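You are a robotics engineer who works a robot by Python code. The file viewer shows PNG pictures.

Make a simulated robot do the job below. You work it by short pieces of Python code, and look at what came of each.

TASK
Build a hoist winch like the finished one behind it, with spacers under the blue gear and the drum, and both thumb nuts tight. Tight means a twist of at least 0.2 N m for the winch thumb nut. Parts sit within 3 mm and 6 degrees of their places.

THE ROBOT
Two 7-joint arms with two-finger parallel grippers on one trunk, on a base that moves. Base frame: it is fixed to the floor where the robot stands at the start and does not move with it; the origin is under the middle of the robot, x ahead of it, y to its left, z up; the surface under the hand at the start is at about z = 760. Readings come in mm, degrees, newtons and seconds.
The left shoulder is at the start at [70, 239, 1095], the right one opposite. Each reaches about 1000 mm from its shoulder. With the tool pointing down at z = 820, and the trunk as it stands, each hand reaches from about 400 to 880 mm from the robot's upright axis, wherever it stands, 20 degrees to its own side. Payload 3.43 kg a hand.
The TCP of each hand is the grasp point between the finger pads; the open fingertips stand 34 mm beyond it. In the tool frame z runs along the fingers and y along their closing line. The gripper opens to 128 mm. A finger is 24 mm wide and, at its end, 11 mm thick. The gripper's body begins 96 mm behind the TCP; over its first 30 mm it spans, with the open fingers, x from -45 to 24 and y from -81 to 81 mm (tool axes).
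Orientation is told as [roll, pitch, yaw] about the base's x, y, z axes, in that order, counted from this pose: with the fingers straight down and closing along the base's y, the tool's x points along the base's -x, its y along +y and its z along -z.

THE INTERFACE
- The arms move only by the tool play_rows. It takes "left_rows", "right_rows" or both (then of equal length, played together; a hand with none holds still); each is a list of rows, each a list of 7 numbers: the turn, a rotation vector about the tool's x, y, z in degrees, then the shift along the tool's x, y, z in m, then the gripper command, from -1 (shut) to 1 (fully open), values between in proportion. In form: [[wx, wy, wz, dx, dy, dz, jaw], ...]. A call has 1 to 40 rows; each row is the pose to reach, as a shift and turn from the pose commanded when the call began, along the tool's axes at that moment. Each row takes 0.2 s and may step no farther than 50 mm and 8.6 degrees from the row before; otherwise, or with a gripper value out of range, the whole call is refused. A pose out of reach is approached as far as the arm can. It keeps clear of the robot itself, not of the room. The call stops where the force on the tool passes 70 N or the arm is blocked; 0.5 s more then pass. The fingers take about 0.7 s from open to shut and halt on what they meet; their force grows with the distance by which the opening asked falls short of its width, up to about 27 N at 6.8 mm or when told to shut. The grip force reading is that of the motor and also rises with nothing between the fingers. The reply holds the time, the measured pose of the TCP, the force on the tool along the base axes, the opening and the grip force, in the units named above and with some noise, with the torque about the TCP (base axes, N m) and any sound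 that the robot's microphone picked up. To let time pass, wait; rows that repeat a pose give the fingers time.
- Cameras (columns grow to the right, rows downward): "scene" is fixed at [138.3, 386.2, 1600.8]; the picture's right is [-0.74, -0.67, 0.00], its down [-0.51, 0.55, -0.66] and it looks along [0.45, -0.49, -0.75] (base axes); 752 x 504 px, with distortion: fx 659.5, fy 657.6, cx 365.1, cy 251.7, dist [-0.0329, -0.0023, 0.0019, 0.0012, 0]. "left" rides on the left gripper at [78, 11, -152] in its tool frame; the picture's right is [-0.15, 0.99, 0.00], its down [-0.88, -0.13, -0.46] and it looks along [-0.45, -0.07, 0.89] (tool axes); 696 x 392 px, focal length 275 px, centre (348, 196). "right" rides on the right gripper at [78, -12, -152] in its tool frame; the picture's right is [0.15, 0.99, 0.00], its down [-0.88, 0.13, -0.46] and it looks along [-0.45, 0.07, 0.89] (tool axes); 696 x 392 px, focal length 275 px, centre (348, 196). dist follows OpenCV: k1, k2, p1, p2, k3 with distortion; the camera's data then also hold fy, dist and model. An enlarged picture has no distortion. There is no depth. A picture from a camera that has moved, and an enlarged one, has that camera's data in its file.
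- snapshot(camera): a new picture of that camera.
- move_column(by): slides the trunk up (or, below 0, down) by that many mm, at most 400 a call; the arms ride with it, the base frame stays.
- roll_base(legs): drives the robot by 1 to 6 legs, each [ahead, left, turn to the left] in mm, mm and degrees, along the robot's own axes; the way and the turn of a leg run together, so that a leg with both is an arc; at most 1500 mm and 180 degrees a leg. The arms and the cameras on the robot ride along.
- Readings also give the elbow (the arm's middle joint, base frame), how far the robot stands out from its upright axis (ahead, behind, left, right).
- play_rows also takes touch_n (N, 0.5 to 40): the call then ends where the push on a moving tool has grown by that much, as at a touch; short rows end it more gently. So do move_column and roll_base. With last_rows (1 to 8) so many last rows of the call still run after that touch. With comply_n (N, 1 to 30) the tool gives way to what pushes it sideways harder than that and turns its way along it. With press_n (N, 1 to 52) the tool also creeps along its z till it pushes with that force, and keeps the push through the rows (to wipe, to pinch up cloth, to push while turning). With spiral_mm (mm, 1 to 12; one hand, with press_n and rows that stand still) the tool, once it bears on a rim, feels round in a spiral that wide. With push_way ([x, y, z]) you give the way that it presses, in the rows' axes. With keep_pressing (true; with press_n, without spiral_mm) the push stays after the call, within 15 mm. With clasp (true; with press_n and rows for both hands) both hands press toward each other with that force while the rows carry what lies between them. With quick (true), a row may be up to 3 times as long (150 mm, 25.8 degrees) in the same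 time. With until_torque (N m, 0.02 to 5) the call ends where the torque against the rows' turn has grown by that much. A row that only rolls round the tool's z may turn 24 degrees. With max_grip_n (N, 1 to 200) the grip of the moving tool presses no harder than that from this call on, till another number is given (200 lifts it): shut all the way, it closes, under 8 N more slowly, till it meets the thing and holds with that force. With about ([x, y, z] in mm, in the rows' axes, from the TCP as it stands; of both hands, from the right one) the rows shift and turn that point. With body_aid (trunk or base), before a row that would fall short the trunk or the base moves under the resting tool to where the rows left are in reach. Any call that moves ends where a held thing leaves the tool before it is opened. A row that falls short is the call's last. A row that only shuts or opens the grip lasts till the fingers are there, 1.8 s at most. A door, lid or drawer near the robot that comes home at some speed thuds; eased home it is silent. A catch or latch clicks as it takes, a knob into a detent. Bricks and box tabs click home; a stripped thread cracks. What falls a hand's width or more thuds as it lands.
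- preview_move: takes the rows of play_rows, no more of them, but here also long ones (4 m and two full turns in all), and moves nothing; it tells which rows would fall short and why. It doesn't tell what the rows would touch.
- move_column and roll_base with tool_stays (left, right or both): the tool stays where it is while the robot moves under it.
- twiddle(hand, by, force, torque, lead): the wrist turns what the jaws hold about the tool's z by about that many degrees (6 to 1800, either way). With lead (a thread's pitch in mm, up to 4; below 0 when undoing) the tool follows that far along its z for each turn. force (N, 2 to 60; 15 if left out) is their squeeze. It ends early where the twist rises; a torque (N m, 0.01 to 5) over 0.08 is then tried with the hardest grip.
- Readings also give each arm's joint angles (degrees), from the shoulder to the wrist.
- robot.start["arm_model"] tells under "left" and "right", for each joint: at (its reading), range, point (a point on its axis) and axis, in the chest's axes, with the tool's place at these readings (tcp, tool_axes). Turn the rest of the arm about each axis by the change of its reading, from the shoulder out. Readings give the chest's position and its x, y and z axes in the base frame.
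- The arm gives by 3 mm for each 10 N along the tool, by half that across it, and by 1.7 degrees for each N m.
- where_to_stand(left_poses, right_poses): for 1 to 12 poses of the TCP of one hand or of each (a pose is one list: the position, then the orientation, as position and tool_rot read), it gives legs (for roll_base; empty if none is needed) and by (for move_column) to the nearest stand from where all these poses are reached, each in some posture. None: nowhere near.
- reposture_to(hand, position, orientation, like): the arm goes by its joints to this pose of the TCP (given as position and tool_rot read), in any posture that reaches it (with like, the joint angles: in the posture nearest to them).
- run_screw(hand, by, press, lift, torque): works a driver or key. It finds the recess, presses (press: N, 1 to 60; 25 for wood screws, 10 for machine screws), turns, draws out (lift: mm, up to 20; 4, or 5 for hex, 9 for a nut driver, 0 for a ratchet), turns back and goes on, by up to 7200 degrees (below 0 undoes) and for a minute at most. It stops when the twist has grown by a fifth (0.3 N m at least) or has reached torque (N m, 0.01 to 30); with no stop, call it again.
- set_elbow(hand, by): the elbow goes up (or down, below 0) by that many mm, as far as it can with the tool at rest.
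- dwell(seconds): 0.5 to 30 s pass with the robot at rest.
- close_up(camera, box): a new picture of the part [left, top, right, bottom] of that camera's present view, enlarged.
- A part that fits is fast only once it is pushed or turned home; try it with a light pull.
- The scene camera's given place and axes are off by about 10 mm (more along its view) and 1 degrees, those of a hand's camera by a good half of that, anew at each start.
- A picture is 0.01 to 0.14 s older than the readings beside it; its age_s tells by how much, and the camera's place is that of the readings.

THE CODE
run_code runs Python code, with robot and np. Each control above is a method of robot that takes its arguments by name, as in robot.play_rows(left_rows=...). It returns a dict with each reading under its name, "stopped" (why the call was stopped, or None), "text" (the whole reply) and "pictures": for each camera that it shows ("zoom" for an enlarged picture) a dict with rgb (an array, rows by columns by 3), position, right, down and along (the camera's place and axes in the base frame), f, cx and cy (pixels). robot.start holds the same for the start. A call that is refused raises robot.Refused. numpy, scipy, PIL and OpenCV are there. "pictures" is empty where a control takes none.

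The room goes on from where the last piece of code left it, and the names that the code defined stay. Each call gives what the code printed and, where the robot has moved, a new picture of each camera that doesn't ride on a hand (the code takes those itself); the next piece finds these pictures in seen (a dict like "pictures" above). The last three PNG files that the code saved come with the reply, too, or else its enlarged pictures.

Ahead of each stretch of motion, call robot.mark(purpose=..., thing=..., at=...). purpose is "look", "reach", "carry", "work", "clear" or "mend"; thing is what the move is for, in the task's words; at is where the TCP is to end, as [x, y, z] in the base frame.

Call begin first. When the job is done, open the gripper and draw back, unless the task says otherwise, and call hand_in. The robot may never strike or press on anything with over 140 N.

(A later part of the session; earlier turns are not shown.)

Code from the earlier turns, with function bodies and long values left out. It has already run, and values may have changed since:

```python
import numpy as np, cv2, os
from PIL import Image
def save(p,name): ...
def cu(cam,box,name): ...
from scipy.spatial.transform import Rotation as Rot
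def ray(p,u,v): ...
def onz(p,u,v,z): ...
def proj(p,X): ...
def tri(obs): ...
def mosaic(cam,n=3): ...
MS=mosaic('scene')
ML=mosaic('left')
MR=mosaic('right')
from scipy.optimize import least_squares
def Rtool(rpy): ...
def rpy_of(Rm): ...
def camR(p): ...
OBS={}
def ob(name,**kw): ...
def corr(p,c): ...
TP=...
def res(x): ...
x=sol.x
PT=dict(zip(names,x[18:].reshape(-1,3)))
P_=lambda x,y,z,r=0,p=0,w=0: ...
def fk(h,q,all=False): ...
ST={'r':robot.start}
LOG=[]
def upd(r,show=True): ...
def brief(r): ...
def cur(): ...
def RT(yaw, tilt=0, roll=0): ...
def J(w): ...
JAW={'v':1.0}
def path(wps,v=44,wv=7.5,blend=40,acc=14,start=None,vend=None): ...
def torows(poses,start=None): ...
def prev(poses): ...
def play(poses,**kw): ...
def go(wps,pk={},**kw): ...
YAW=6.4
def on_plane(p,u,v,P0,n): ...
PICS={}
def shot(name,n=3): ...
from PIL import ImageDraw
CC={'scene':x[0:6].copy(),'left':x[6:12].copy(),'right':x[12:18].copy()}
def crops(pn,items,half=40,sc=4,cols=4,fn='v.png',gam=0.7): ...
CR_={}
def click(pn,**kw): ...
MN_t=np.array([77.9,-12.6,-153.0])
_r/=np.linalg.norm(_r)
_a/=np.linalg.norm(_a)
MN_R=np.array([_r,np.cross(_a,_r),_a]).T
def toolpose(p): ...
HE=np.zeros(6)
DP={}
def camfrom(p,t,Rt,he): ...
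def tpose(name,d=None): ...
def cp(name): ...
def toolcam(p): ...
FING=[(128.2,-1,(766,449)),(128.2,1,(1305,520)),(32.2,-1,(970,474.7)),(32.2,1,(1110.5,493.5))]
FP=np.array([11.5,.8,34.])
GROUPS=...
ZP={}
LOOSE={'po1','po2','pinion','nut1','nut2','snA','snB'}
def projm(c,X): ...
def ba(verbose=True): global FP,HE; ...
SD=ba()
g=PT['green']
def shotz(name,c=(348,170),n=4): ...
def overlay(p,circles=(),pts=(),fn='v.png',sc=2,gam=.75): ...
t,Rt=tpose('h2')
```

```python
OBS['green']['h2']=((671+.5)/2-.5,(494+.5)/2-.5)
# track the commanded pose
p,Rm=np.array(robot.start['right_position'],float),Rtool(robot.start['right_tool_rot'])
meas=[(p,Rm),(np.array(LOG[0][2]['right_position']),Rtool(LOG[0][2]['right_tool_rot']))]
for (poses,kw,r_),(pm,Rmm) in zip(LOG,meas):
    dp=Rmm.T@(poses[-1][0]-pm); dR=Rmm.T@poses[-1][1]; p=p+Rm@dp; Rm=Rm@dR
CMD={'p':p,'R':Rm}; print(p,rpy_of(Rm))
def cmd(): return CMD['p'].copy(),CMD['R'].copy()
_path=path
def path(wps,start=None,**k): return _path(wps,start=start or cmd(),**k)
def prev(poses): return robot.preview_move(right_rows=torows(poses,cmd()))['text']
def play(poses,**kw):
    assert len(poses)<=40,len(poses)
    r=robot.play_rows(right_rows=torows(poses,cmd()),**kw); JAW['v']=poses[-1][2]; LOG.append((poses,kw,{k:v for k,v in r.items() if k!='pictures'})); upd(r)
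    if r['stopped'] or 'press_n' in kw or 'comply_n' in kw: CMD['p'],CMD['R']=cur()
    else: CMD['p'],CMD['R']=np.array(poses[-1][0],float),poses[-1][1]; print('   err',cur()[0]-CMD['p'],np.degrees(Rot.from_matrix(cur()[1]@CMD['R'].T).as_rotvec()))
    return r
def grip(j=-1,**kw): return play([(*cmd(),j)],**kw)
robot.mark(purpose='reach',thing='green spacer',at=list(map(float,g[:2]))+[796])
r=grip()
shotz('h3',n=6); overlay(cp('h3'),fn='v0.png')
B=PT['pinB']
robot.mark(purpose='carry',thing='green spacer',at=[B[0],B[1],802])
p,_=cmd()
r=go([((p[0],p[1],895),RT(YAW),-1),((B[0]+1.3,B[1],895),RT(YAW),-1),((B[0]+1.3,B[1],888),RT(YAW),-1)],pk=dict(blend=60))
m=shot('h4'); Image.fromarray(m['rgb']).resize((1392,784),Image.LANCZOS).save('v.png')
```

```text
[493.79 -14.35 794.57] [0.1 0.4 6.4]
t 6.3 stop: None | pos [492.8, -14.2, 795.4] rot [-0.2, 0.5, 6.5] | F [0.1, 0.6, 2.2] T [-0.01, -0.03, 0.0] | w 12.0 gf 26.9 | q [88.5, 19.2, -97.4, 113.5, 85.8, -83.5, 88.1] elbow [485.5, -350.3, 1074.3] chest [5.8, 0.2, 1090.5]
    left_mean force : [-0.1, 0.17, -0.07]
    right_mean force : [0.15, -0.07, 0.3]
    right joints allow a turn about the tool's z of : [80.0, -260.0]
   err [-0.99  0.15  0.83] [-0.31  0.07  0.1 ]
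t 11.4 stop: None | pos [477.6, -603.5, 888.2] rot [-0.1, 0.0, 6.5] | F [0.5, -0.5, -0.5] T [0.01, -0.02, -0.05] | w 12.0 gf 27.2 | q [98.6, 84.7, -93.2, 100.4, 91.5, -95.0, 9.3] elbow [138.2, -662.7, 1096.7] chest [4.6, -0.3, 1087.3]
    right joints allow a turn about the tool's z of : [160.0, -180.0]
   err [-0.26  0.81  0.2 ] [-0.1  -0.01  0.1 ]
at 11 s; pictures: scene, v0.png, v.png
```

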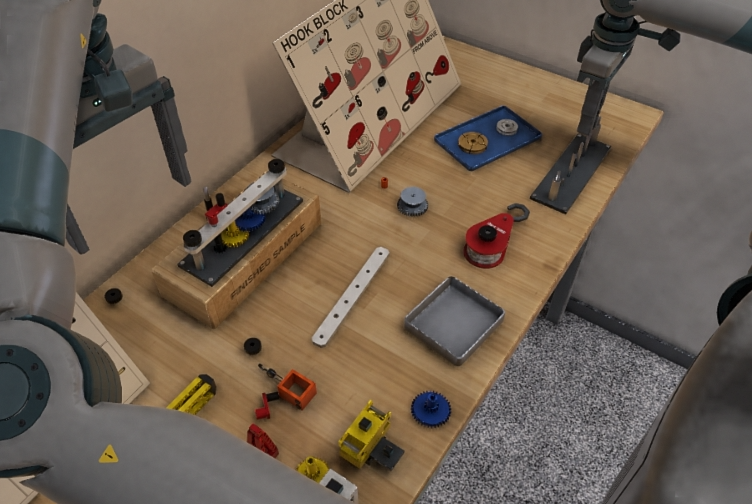

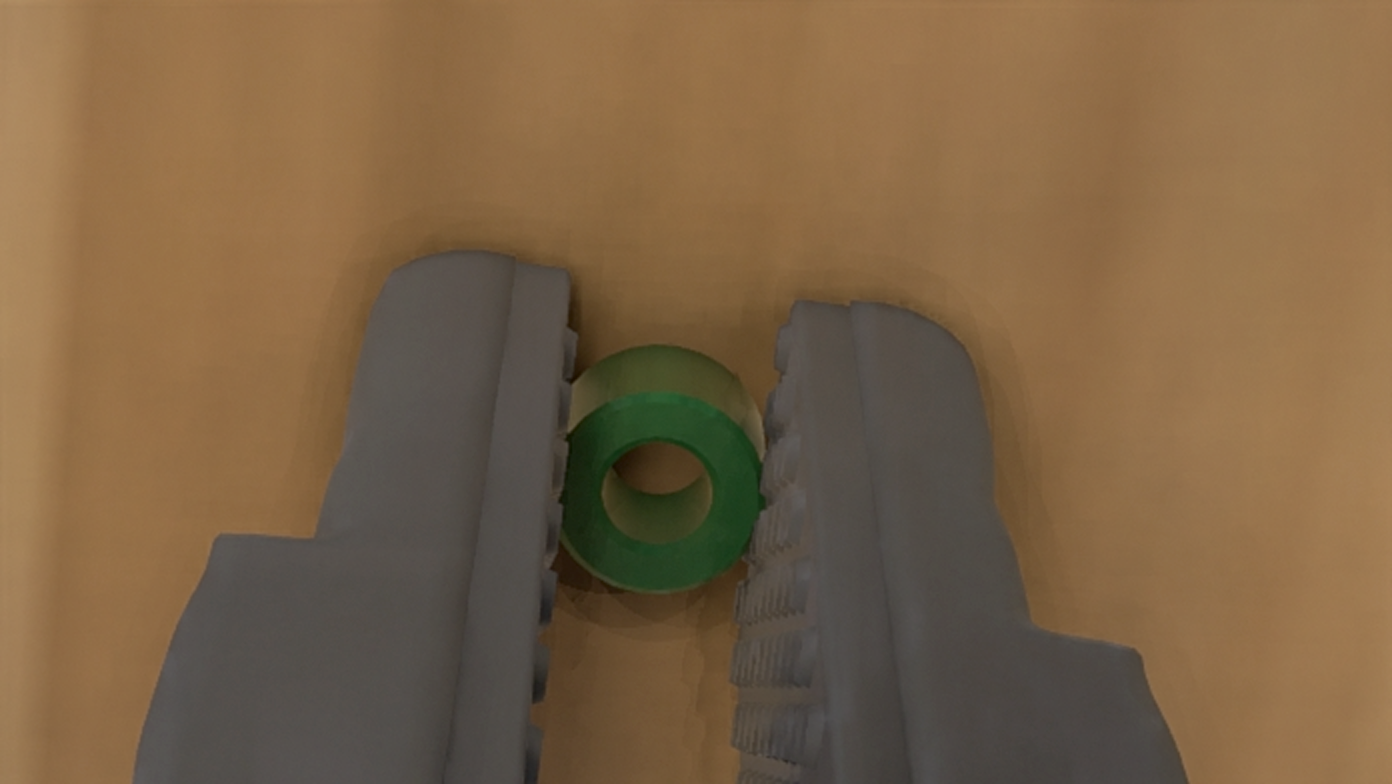

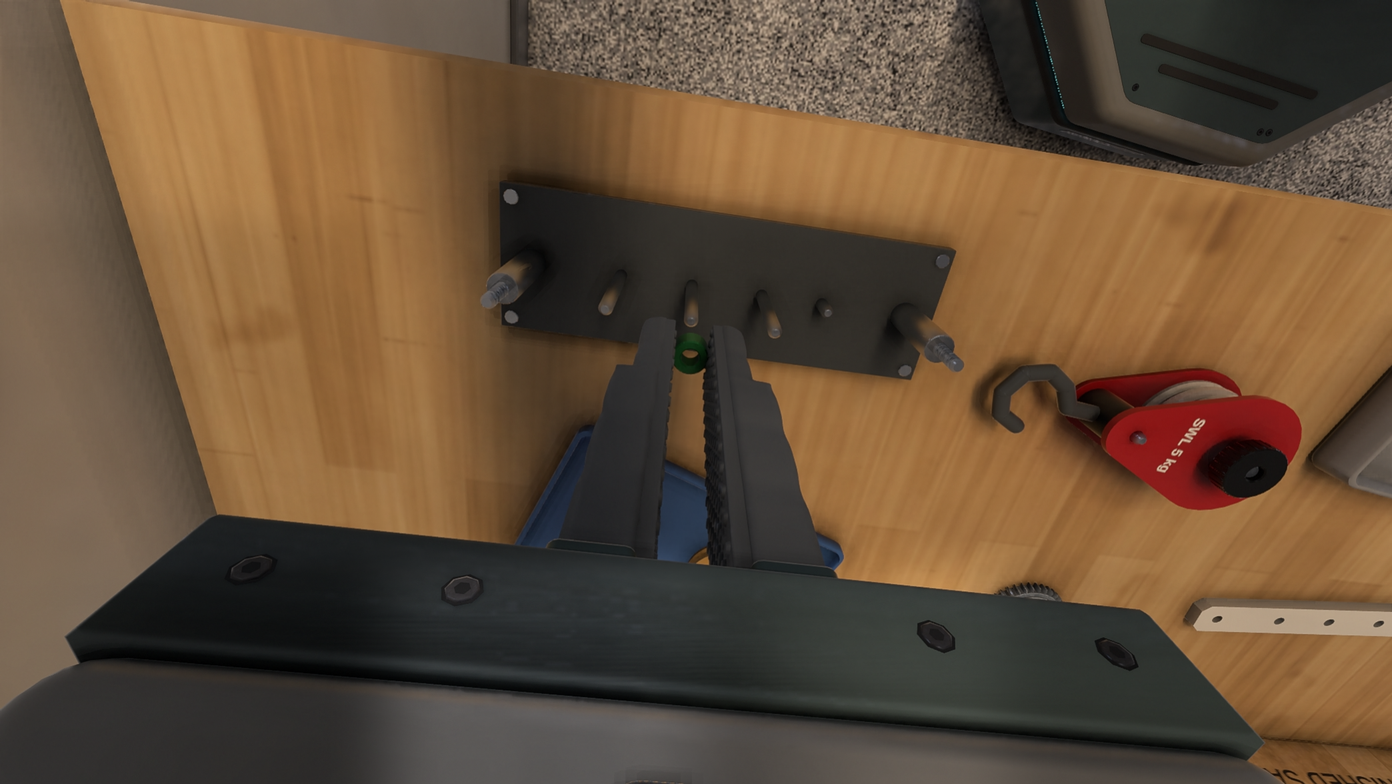

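```python
its=['sc0','sc1','sc2','sc3','postA','postB','pinY','pinB','pinD','stub','hb1','br5','br4','br3']
crops('h4',its+[('held',(1035,531))],half=25,sc=6,cols=5,fn='v.png')
crops('R',its[:11],half=20,sc=7,cols=4,fn='v1.png')
crops('S',its[:11],half=20,sc=7,cols=4,fn='v2.png')
```

```text
at 11 s; pictures: v.png, v1.png, v2.png
```

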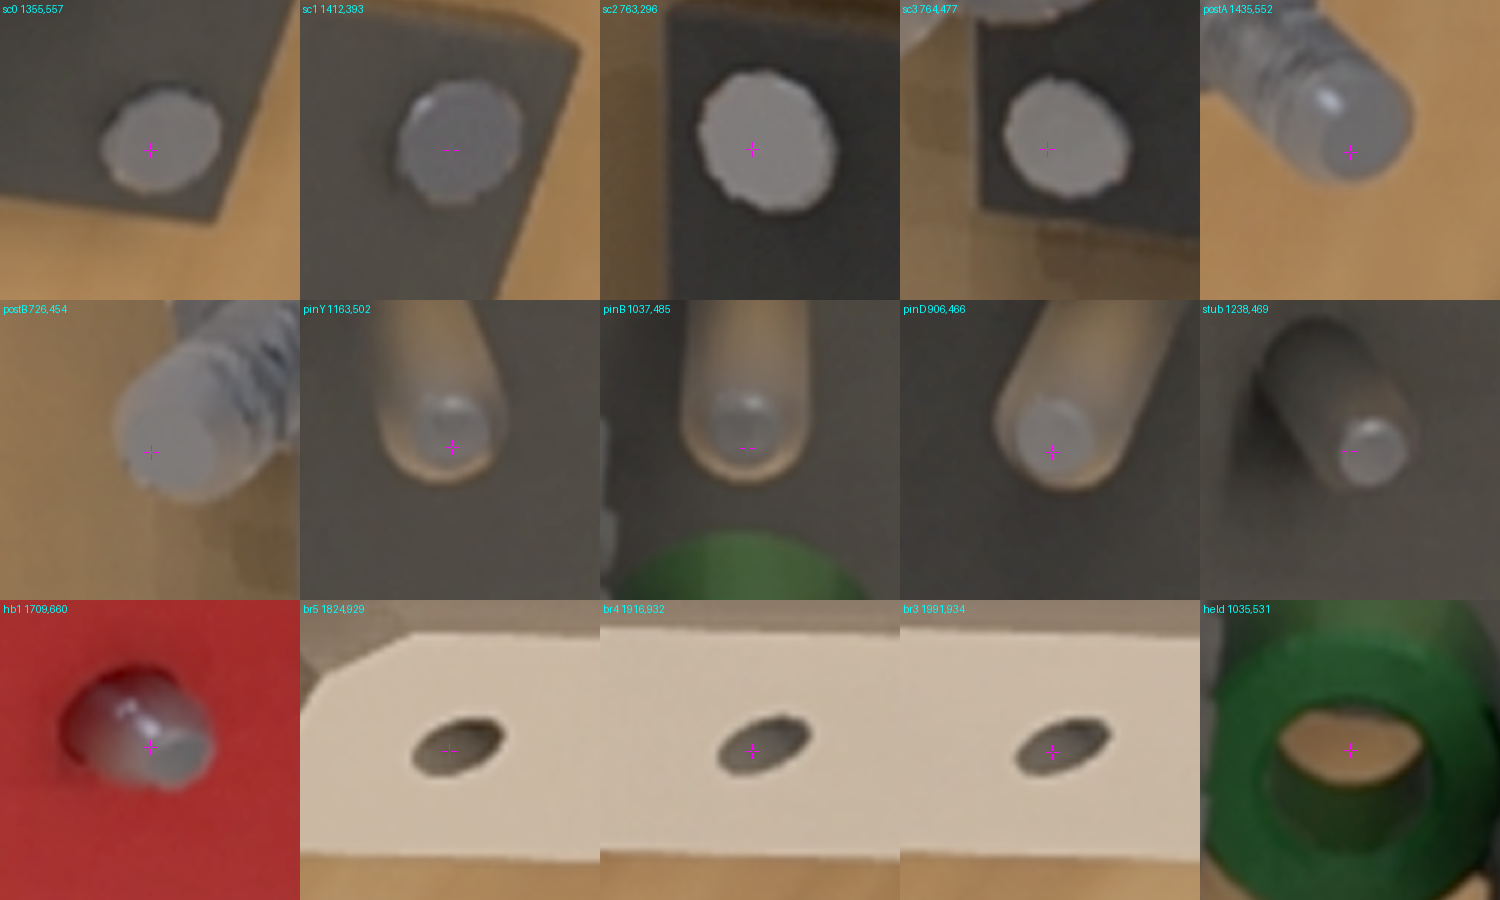

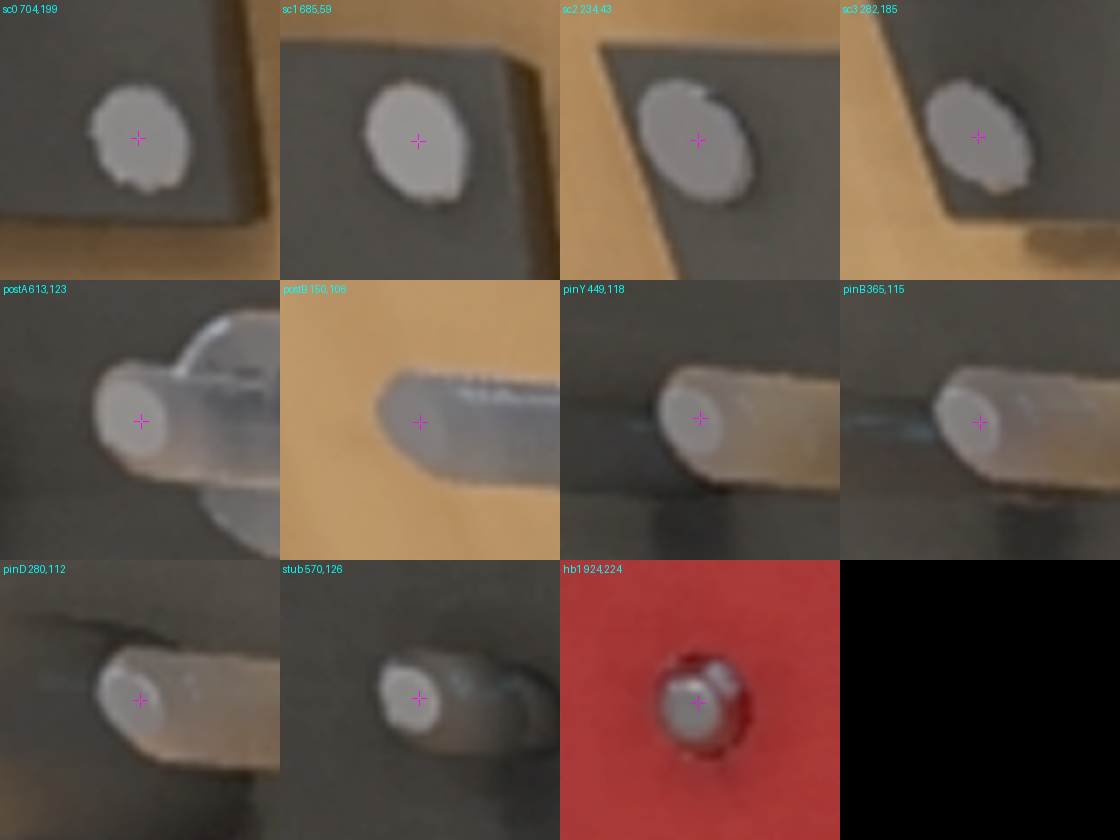

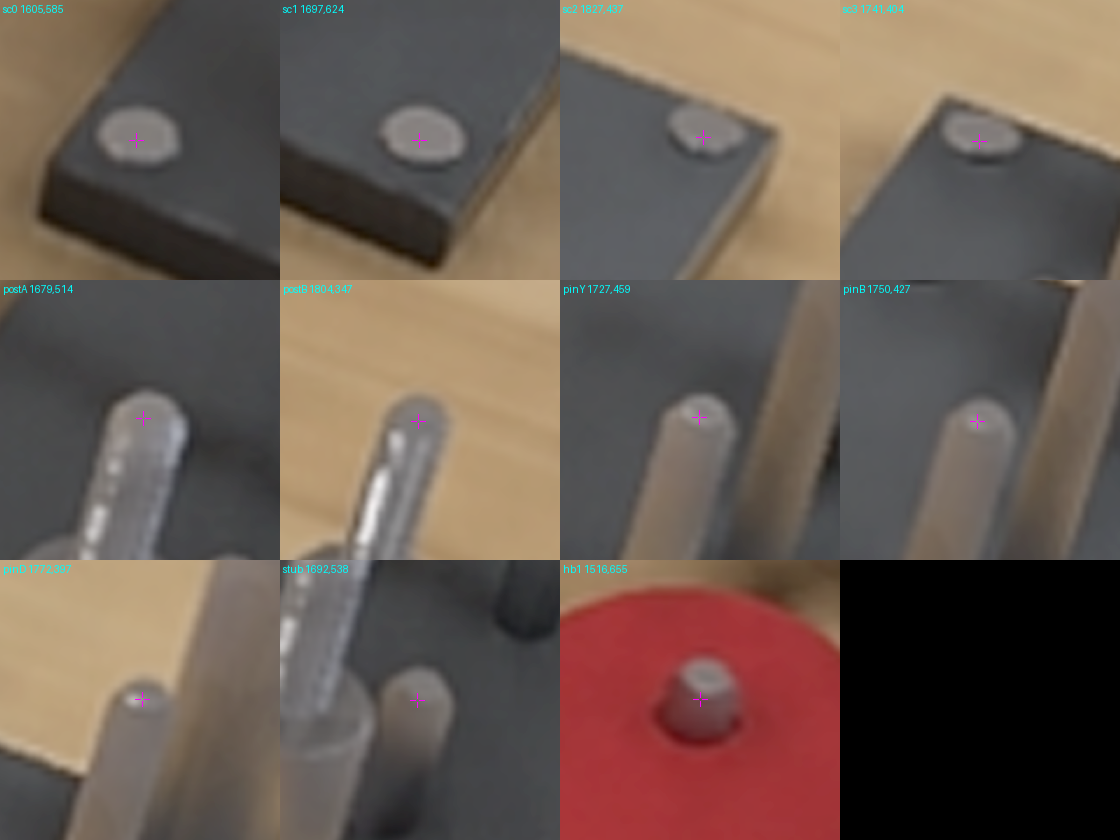

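```python
click('h4',sc0=(163,141),sc1=(461,140),sc2=(766,141),sc3=(1066,138),postA=(1366,131),postB=(169,450),pinY=(451,431),pinB=(745,427),pinD=(1054,439),stub=(1372,453),hb1=(182,759),br5=(458,747),br4=(764,745),br3=(1063,746),held=(1349,774))
held_uv=OBS.pop('held')['h4']
click('R',sc0=(139,138),sc1=(415,141),sc2=(694,140),sc3=(977,136),postA=(132,418),postB=(411,418),pinY=(691,420),pinB=(968,421),pinD=(131,699),stub=(410,697),hb1=(692,707))
click('S',sc0=(138,134),sc1=(424,135),sc2=(707,129),sc3=(982,133),postA=(146,409),postB=(419,410),pinY=(701,410),pinB=(981,415),pinD=(144,696),stub=(421,683),hb1=(706,675))
SD=ba()
for n in ['green','br0','br5','orange','drum','yellow','blue','postA','stub','pinY','pinB','pinD','postB','sc0','sc1','sc2','sc3']: print(n,PT[n],SD[n])
def intool(p,uv,z): return onz(toolcam(p),*uv,z)
t3,R3=tpose('h3'); zg=(R3.T@(PT['green']-t3))[2]
hg=intool(PICS['h4'],held_uv,zg); print('held top',hg, intool(PICS['h3'],((658+.5)/2-.5,(495+.5)/2-.5),zg))
t,Rt=tpose('h4'); print('tool',t,rpy_of(Rt),'pin in tool',Rt.T@(PT['pinB']-t))
```

```text
cost 19.8 HE [-0.47  3.71 -0.51  0.42 -0.03  0.43] sd [0.82 0.25 1.14 0.1  0.06 0.05] FP [11.53  0.86 33.97]
  R [-0.05 -0.   -0.12  0.01  0.02  0.02]
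  h1 [ 0.16  0.61  0.26  0.02 -0.03 -0.  ]
  h2 [-0.13 -0.18 -0.06 -0.01  0.    0.  ]
  h4 [ 0.03 -0.05  0.01 -0.02  0.01 -0.01]
green [490.8  -14.   769.08] [0.81 0.34 1.32]
br0 [575.36  -0.8  768.4 ] [0.85 0.41 1.26]
br5 [ 615.46 -188.47  768.38] [0.84 0.35 1.25]
orange [ 722.57 -327.51  778.11] [0.94 0.5  1.37]
drum [ 649.36 -319.76  788.67] [0.88 0.47 1.38]
yellow [435.62 163.47 806.59] [0.82 0.59 1.28]
blue [375.57 -13.25 796.47] [0.82 0.48 1.31]
postA [ 463.61 -494.    835.11] [0.8  0.29 1.2 ]
stub [ 468.6  -537.69  784.28] [0.81 0.31 1.23]
pinY [ 471.91 -568.93  824.09] [0.8  0.29 1.21]
pinB [ 475.8  -604.69  824.07] [0.8  0.31 1.22]
pinD [ 479.75 -640.36  824.11] [0.81 0.33 1.22]
postB [ 484.49 -684.44  835.3 ] [0.83 0.38 1.23]
sc0 [ 492.68 -480.84  769.54] [0.81 0.32 1.22]
sc1 [ 432.89 -487.36  769.52] [0.81 0.32 1.22]
sc2 [ 455.84 -697.65  769.53] [0.84 0.4  1.24]
sc3 [ 515.42 -691.22  769.54] [0.86 0.41 1.24]
held top [ 1.69 -0.09 26.18] [ 1.29  0.09 26.18]
tool [ 477.32 -604.36  888.81] [-0.12  0.07  6.46] pin in tool [ 1.47 -0.02 64.75]
at 11 s; pictures: none, as the robot has not moved
```

```python
p,Rm=cmd()
r=go([((p[0],p[1],866),Rm,-1,14),((p[0],p[1],808),Rm,-1,5),((p[0],p[1],800.5),Rm,-1,2)],pk=dict(acc=6,blend=0),touch_n=4)
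print(r['text'][:300])
shotz('h5',n=4); t,Rt=tpose('h5'); overlay(cp('h5'),pts=[PT['pinB'],PT['pinY'],PT['pinD']])
```

```text
t 13.7 stop: stopped in row 8 (right hand): the force on the tool changed by as much as was asked; the commanded pose now lies on the row's line, as far along as the tool got | pos [476.9, -603.9, 853.8] rot [-0.2, 0.1, 6.5] | F [-0.4, -2.7, -1.4] T [-0.09, 0.0, -0.01] | w 12.0 gf 27.0 | q [94.8, 84.8, -94.4, 100.9, 90.1, -90.2, 9.6] elbow [142.0, -661.7, 1088.9] chest [5.6, -2.5, 1088.7]
    right joints allow a turn about the tool's z of : [160.0, -180.0]
    stopped in row 8 (right hand) : the force on the tool changed by as much as was asked; the commanded pose now lies on the row's line, as far along as the tool got
time: 13.7
left_position: [690.6, 160.0, 1118.8]
left_tool_rot: [0.0, 0.1, 0.0]
left_ft_force: [0.7, 0.0, 0.5]
left_ft_torque: [0.03, 0.03, -0.01]
left_grip_width: 127.9
left_gripper_force: 0.0
left_joint angles: [105.9, 21.6, -74.1, 66.8, -84.2, 115.5, -131.3]
left_elbow: [461.3, 366.8, 1208.3]
rig
at 14 s; pictures: scene, v.png
```

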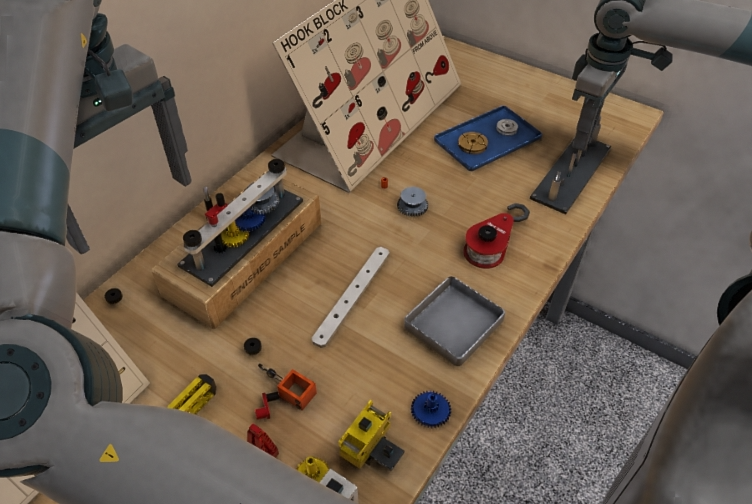

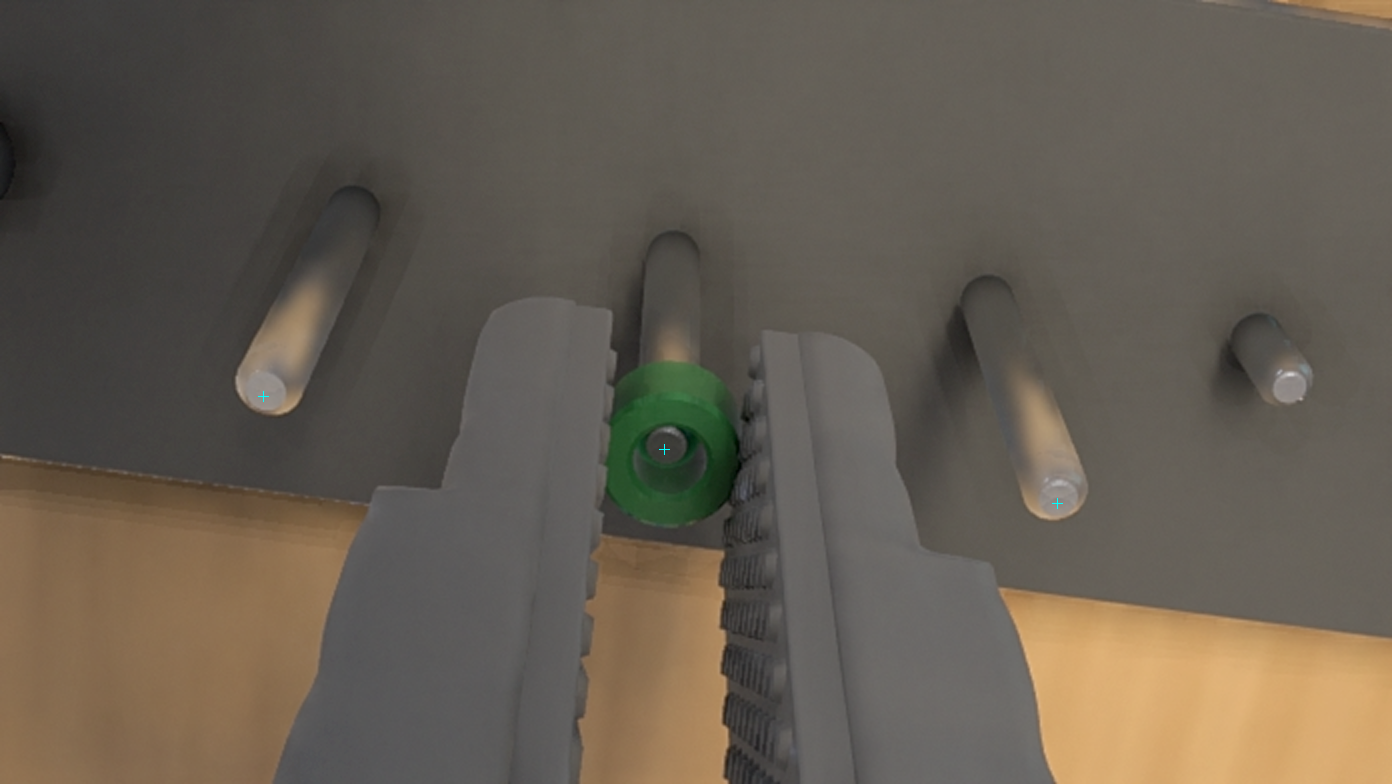

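```python
def online(poses,start,pm):
    pts=[start]+[(a,b) for a,b,_ in poses]; best=None
    for (a,Ra),(b,Rb) in zip(pts[:-1],pts[1:]):
        d=b-a; u=np.clip((pm-a)@d/max(d@d,1e-9),0,1); q=a+u*d; e=np.linalg.norm(q-pm)
        if best is None or e<best[0]: best=(e,q,Ra@Rot.from_rotvec(u*Rot.from_matrix(Ra.T@Rb).as_rotvec()).as_matrix())
    return best[1],best[2]
def play(poses,**kw):
    assert len(poses)<=40,len(poses)
    s=cmd()
    r=robot.play_rows(right_rows=torows(poses,s),**kw); JAW['v']=poses[-1][2]; LOG.append((poses,kw,{k:v for k,v in r.items() if k!='pictures'})); upd(r)
    if r['stopped'] and "row's line" in r['stopped'] and 'comply_n' not in kw: CMD['p'],CMD['R']=online(poses,s,cur()[0])
    elif r['stopped'] or 'press_n' in kw or 'comply_n' in kw: CMD['p'],CMD['R']=cur()
    else: CMD['p'],CMD['R']=np.array(poses[-1][0],float),poses[-1][1]
    print('   cmd',CMD['p'],'err',cur()[0]-CMD['p'],np.degrees(Rot.from_matrix(cur()[1]@CMD['R'].T).as_rotvec()))
    return r
def brief(r):
    print('t',r['time'],'stop:',r['stopped'],'| pos',r['right_position'],'rot',r['right_tool_rot'],'| F',r['right_ft_force'],'T',r['right_ft_torque'],'| w',r['right_grip_width'],'gf',r['right_gripper_force'],'| q',r['right_joint angles'],'elbow',r['right_elbow'],'chest',r['chest position'])
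    std=set(robot.start.keys())
    for k in r:
        if k not in std and not k.startswith(('left','stopped in','right joints allow')): print('   ',k,':',r[k])
CMD['p']=np.array([LOG[-1][0][-1][0][0],LOG[-1][0][-1][0][1],853.5]); CMD['R']=RT(YAW)
p,Rm=cmd(); p[1]-=.5
r=go([((p[0],p[1],848),Rm,-1,5),((p[0],p[1],807),Rm,-1,5),((p[0],p[1],800.5),Rm,-1,2)],pk=dict(acc=6,blend=0),touch_n=6)
shotz('h6',n=4); overlay(cp('h6'),pts=[PT['pinB'],PT['pinY'],PT['pinD']])
sc_=cu('scene',[520,100,640,220],'v1.png')
```

```text
t 16.6 stop: None | pos [478.2, -605.0, 803.0] rot [-0.1, 0.2, 6.6] | F [-1.6, -1.8, 4.3] T [-0.09, 0.07, 0.01] | w 12.0 gf 26.9 | q [89.4, 84.3, -96.5, 100.2, 88.4, -83.1, 9.4] elbow [146.6, -664.1, 1083.1] chest [4.4, -2.8, 1087.8]
   cmd [ 477.86 -604.81  800.5 ] err [ 0.34 -0.19  2.5 ] [-0.12  0.19  0.2 ]
at 17 s; pictures: scene, v.png, v1.png
```

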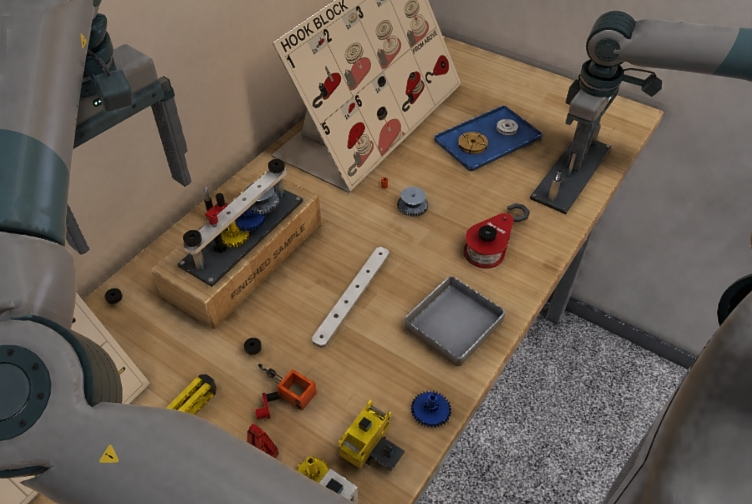

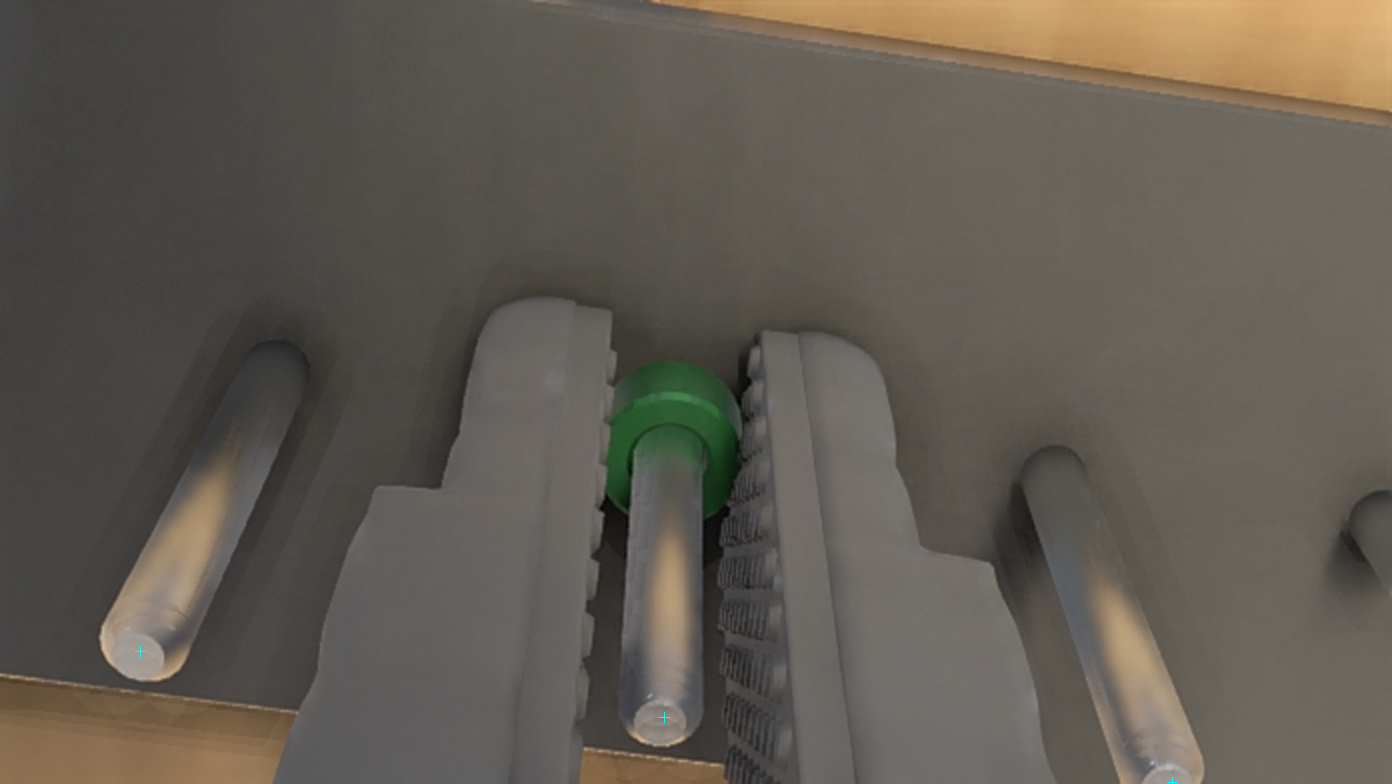

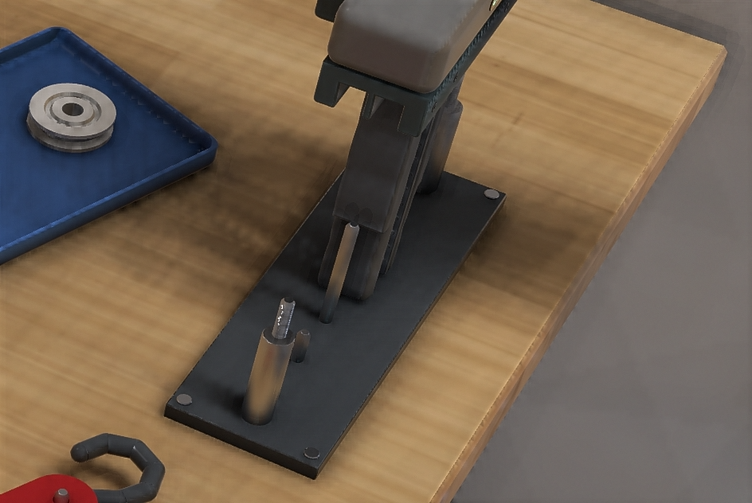

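```python
px=lambda u,v:((u+.5)/2-.5,(v+.5)/2-.5)
OBS['pinB']['h6']=px(661,722);OBS['pinD']['h6']=px(138,656)
OBS['pinB']['h5']=px(666,444);OBS['pinD']['h5']=px(265,391);OBS['pinY']['h5']=px(1058,497);OBS['stub']['h5']=px(1290,386)
def fl(v): return [round(float(a),1) for a in v]
def release(w,zup,v=25):
    p,Rm=cmd(); play([(p,Rm,J(w))])
p,Rm=cmd(); o=PT['orange']
robot.mark(purpose='clear',thing='green spacer',at=[p[0],p[1],885])
release(19,885)
robot.mark(purpose='reach',thing='orange spacer',at=[o[0],o[1],798])
r=go([((p[0],p[1],866),Rm,J(19),30),((p[0],p[1],905),Rm,J(21)),((o[0],o[1],895),Rm,J(30)),((o[0],o[1],835),Rm,J(30),25)],pk=dict(blend=45))
m=shot('h7'); Image.fromarray(m['rgb']).resize((1392,784),Image.LANCZOS).save('v.png')
crops('h7',['orange','drum','br5','br4','br3','hb1'],half=35,sc=5,cols=3,fn='v1.png')
```

```text
t 17.9 stop: None | pos [477.0, -605.1, 802.9] rot [0.0, 0.2, 6.5] | F [-0.2, -0.1, -0.2] T [0.0, 0.0, 0.01] | w 18.7 gf 0.1 | q [89.3, 84.4, -96.4, 100.1, 88.5, -83.0, 9.2] elbow [146.2, -663.8, 1082.3] chest [4.5, -2.3, 1086.8]
    right_mean force : [-0.5, -0.16, 0.97]
   cmd [ 477.86 -604.81  800.5 ] err [-0.86 -0.29  2.4 ] [-0.02  0.2   0.1 ]
t 21.8 stop: None | pos [722.1, -325.4, 836.1] rot [0.1, -0.1, 6.5] | F [0.5, 0.6, -0.1] T [0.01, 0.0, 0.01] | w 29.9 gf 0.1 | q [90.4, 39.9, -91.9, 74.3, 90.5, -88.2, 27.8] elbow [417.4, -491.4, 1086.8] chest [5.0, -0.0, 1082.4]
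   cmd [ 722.57 -327.51  835.  ] err [-0.47  2.11  1.1 ] [ 0.11 -0.09  0.1 ]
at 22 s; pictures: scene, v.png, v1.png
```

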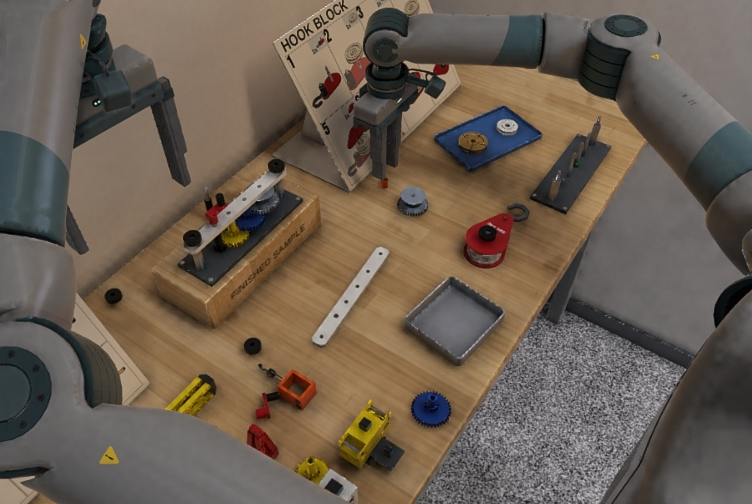

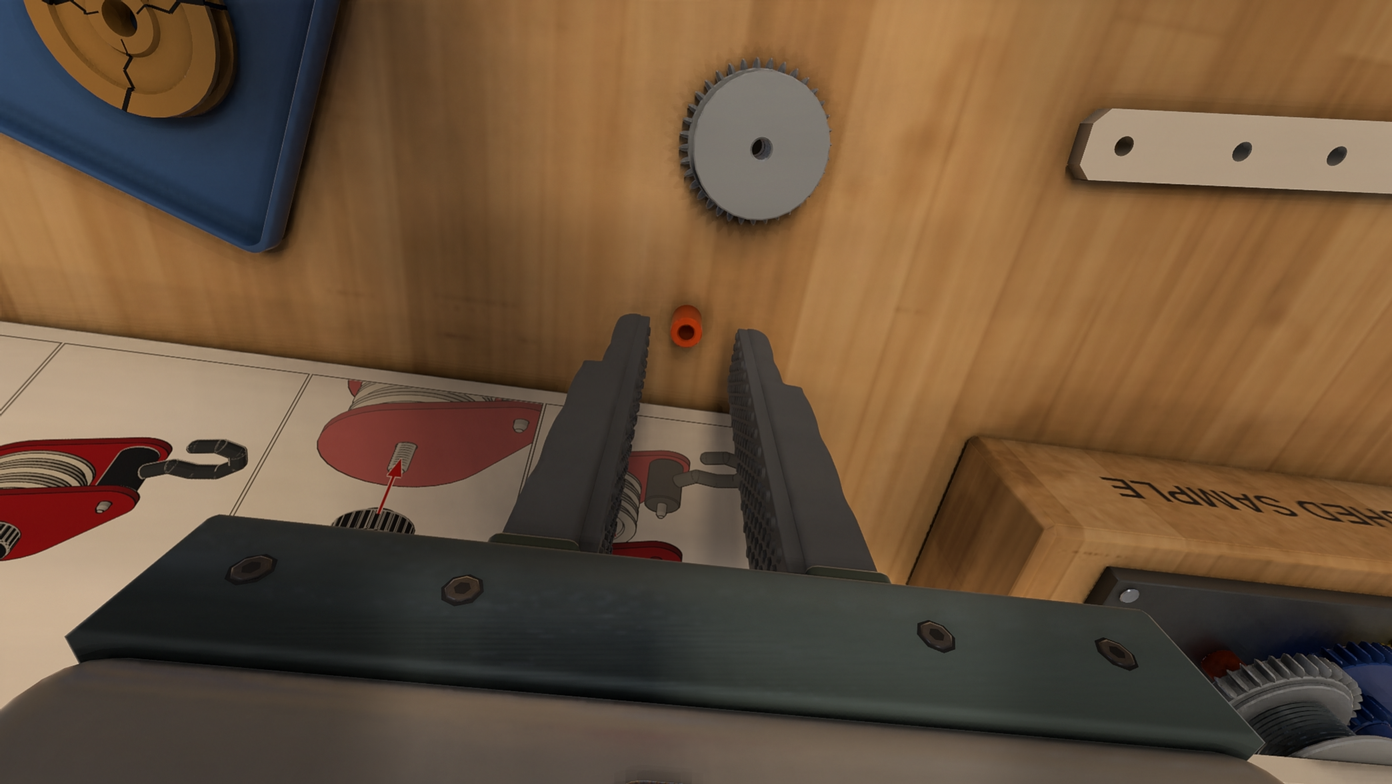

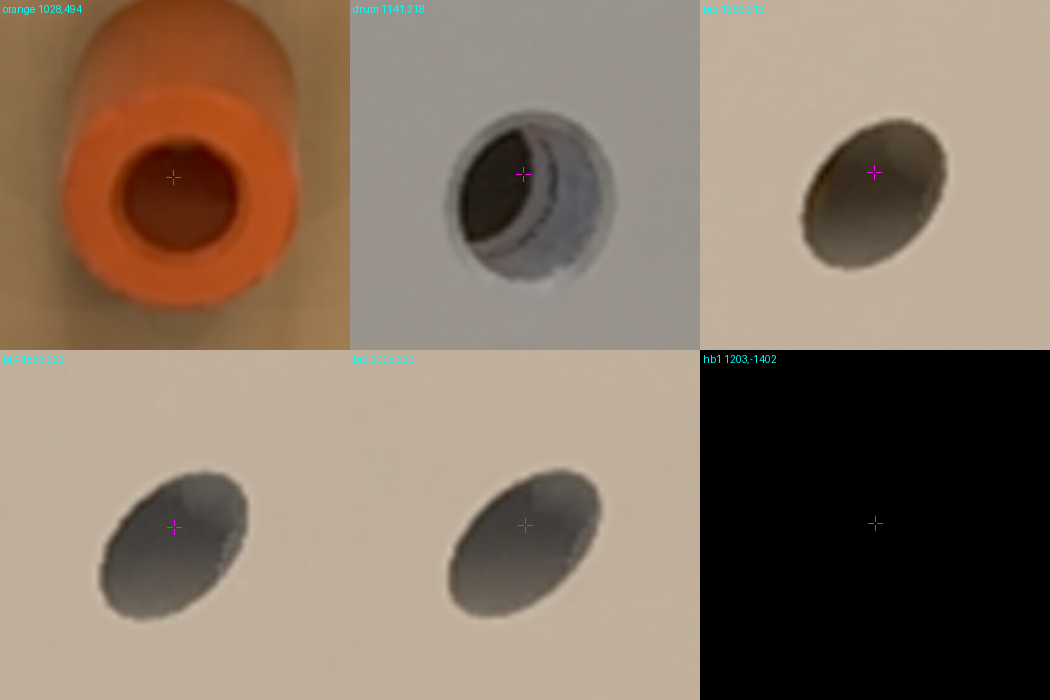

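```python
click('h7',orange=(180,197),drum=(530,199),br5=(874,194),br4=(174,545),br3=(525,543))
SD=ba()
for n in ['orange','drum','pinD','pinB']: print(n,PT[n],SD[n])
o=PT['orange']
r=go([((o[0],o[1]-.8,818),RT(YAW),J(26)),((o[0],o[1]-.8,797),RT(YAW),J(22))],pk=dict(v=16,acc=8))
r=grip()
shotz('h8',n=6); overlay(cp('h8'),[(o,6.4)],[o],fn='v0.png')
Dp=PT['pinD']
assert 10<r['right_grip_width']<14
robot.mark(purpose='carry',thing='orange spacer',at=fl([Dp[0],Dp[1],805]))
p,_=cmd()
r=go([((p[0],p[1],895),RT(YAW),-1),((Dp[0],Dp[1],897),RT(YAW),-1),((Dp[0],Dp[1],886),RT(YAW),-1)],pk=dict(blend=50))
shotz('h9',c=(360,160),n=3); overlay(cp('h9'),pts=[PT[k] for k in ('pinB','pinY','pinD','postB','stub','sc2','sc3')])
```

```text
cost 26.7 HE [-0.14  3.71 -0.46  0.35 -0.04  0.41] sd [0.8  0.24 1.14 0.08 0.06 0.04] FP [11.59  0.87 33.97]
  R [-0.12  0.05 -0.06  0.02  0.03  0.01]
  h1 [ 0.26  0.81  0.17  0.02 -0.03  0.02]
  h2 [-0.08 -0.05 -0.04 -0.    0.    0.  ]
  h4 [ 0.13 -0.1  -0.01 -0.03 -0.   -0.02]
  h5 [ 0.68 -0.04  0.1   0.   -0.01 -0.01]
  h6 [-0.13  0.08 -0.08 -0.   -0.   -0.  ]
  h7 [-0.37 -0.18 -0.04 -0.01  0.02  0.  ]
orange [ 722.98 -327.18  778.37] [0.86 0.33 1.29]
drum [ 649.76 -319.48  788.79] [0.82 0.29 1.28]
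pinD [ 479.95 -640.44  823.94] [0.79 0.24 1.2 ]
pinB [ 475.98 -604.74  823.91] [0.78 0.22 1.19]
t 23.5 stop: None | pos [722.6, -328.6, 798.9] rot [0.0, 0.1, 6.5] | F [-0.1, -0.1, 0.2] T [0.01, -0.01, -0.02] | w 22.2 gf 0.0 | q [87.1, 39.6, -91.9, 73.3, 88.9, -85.5, 27.3] elbow [419.3, -488.3, 1063.2] chest [5.0, -0.0, 1082.4]
   cmd [ 722.98 -327.98  797.  ] err [-0.38 -0.62  1.9 ] [-0.01  0.1   0.1 ]
t 24.1 stop: None | pos [721.3, -326.9, 796.1] rot [0.1, 0.1, 6.5] | F [-0.2, -0.2, 0.3] T [0.0, 0.01, 0.01] | w 11.8 gf 27.2 | q [87.0, 39.5, -91.9, 73.3, 88.9, -85.5, 27.4] elbow [419.3, -488.3, 1063.2] chest [5.0, -0.0, 1082.4]
    right_mean force : [-0.02, 0.14, -0.14]
   cmd [ 722.98 -327.98  797.  ] err [-1.68  1.08 -0.9 ] [0.09 0.11 0.1 ]
t 27.8 stop: None | pos [480.3, -641.2, 885.8] rot [0.1, 0.1, 6.6] | F [0.2, 0.0, -0.8] T [-0.01, 0.0, -0.01] | w 11.8 gf 27.3 | q [93.0, 84.8, -86.7, 94.4, 90.8, -96.2, 3.0] elbow [139.5, -664.6, 1087.3] chest [4.3, -2.4, 1082.3]
   cmd [ 479.95 -640.44  886.  ] err [ 0.35 -0.76 -0.2 ] [0.09 0.11 0.2 ]
at 28 s; pictures: scene, v0.png, v.png
```

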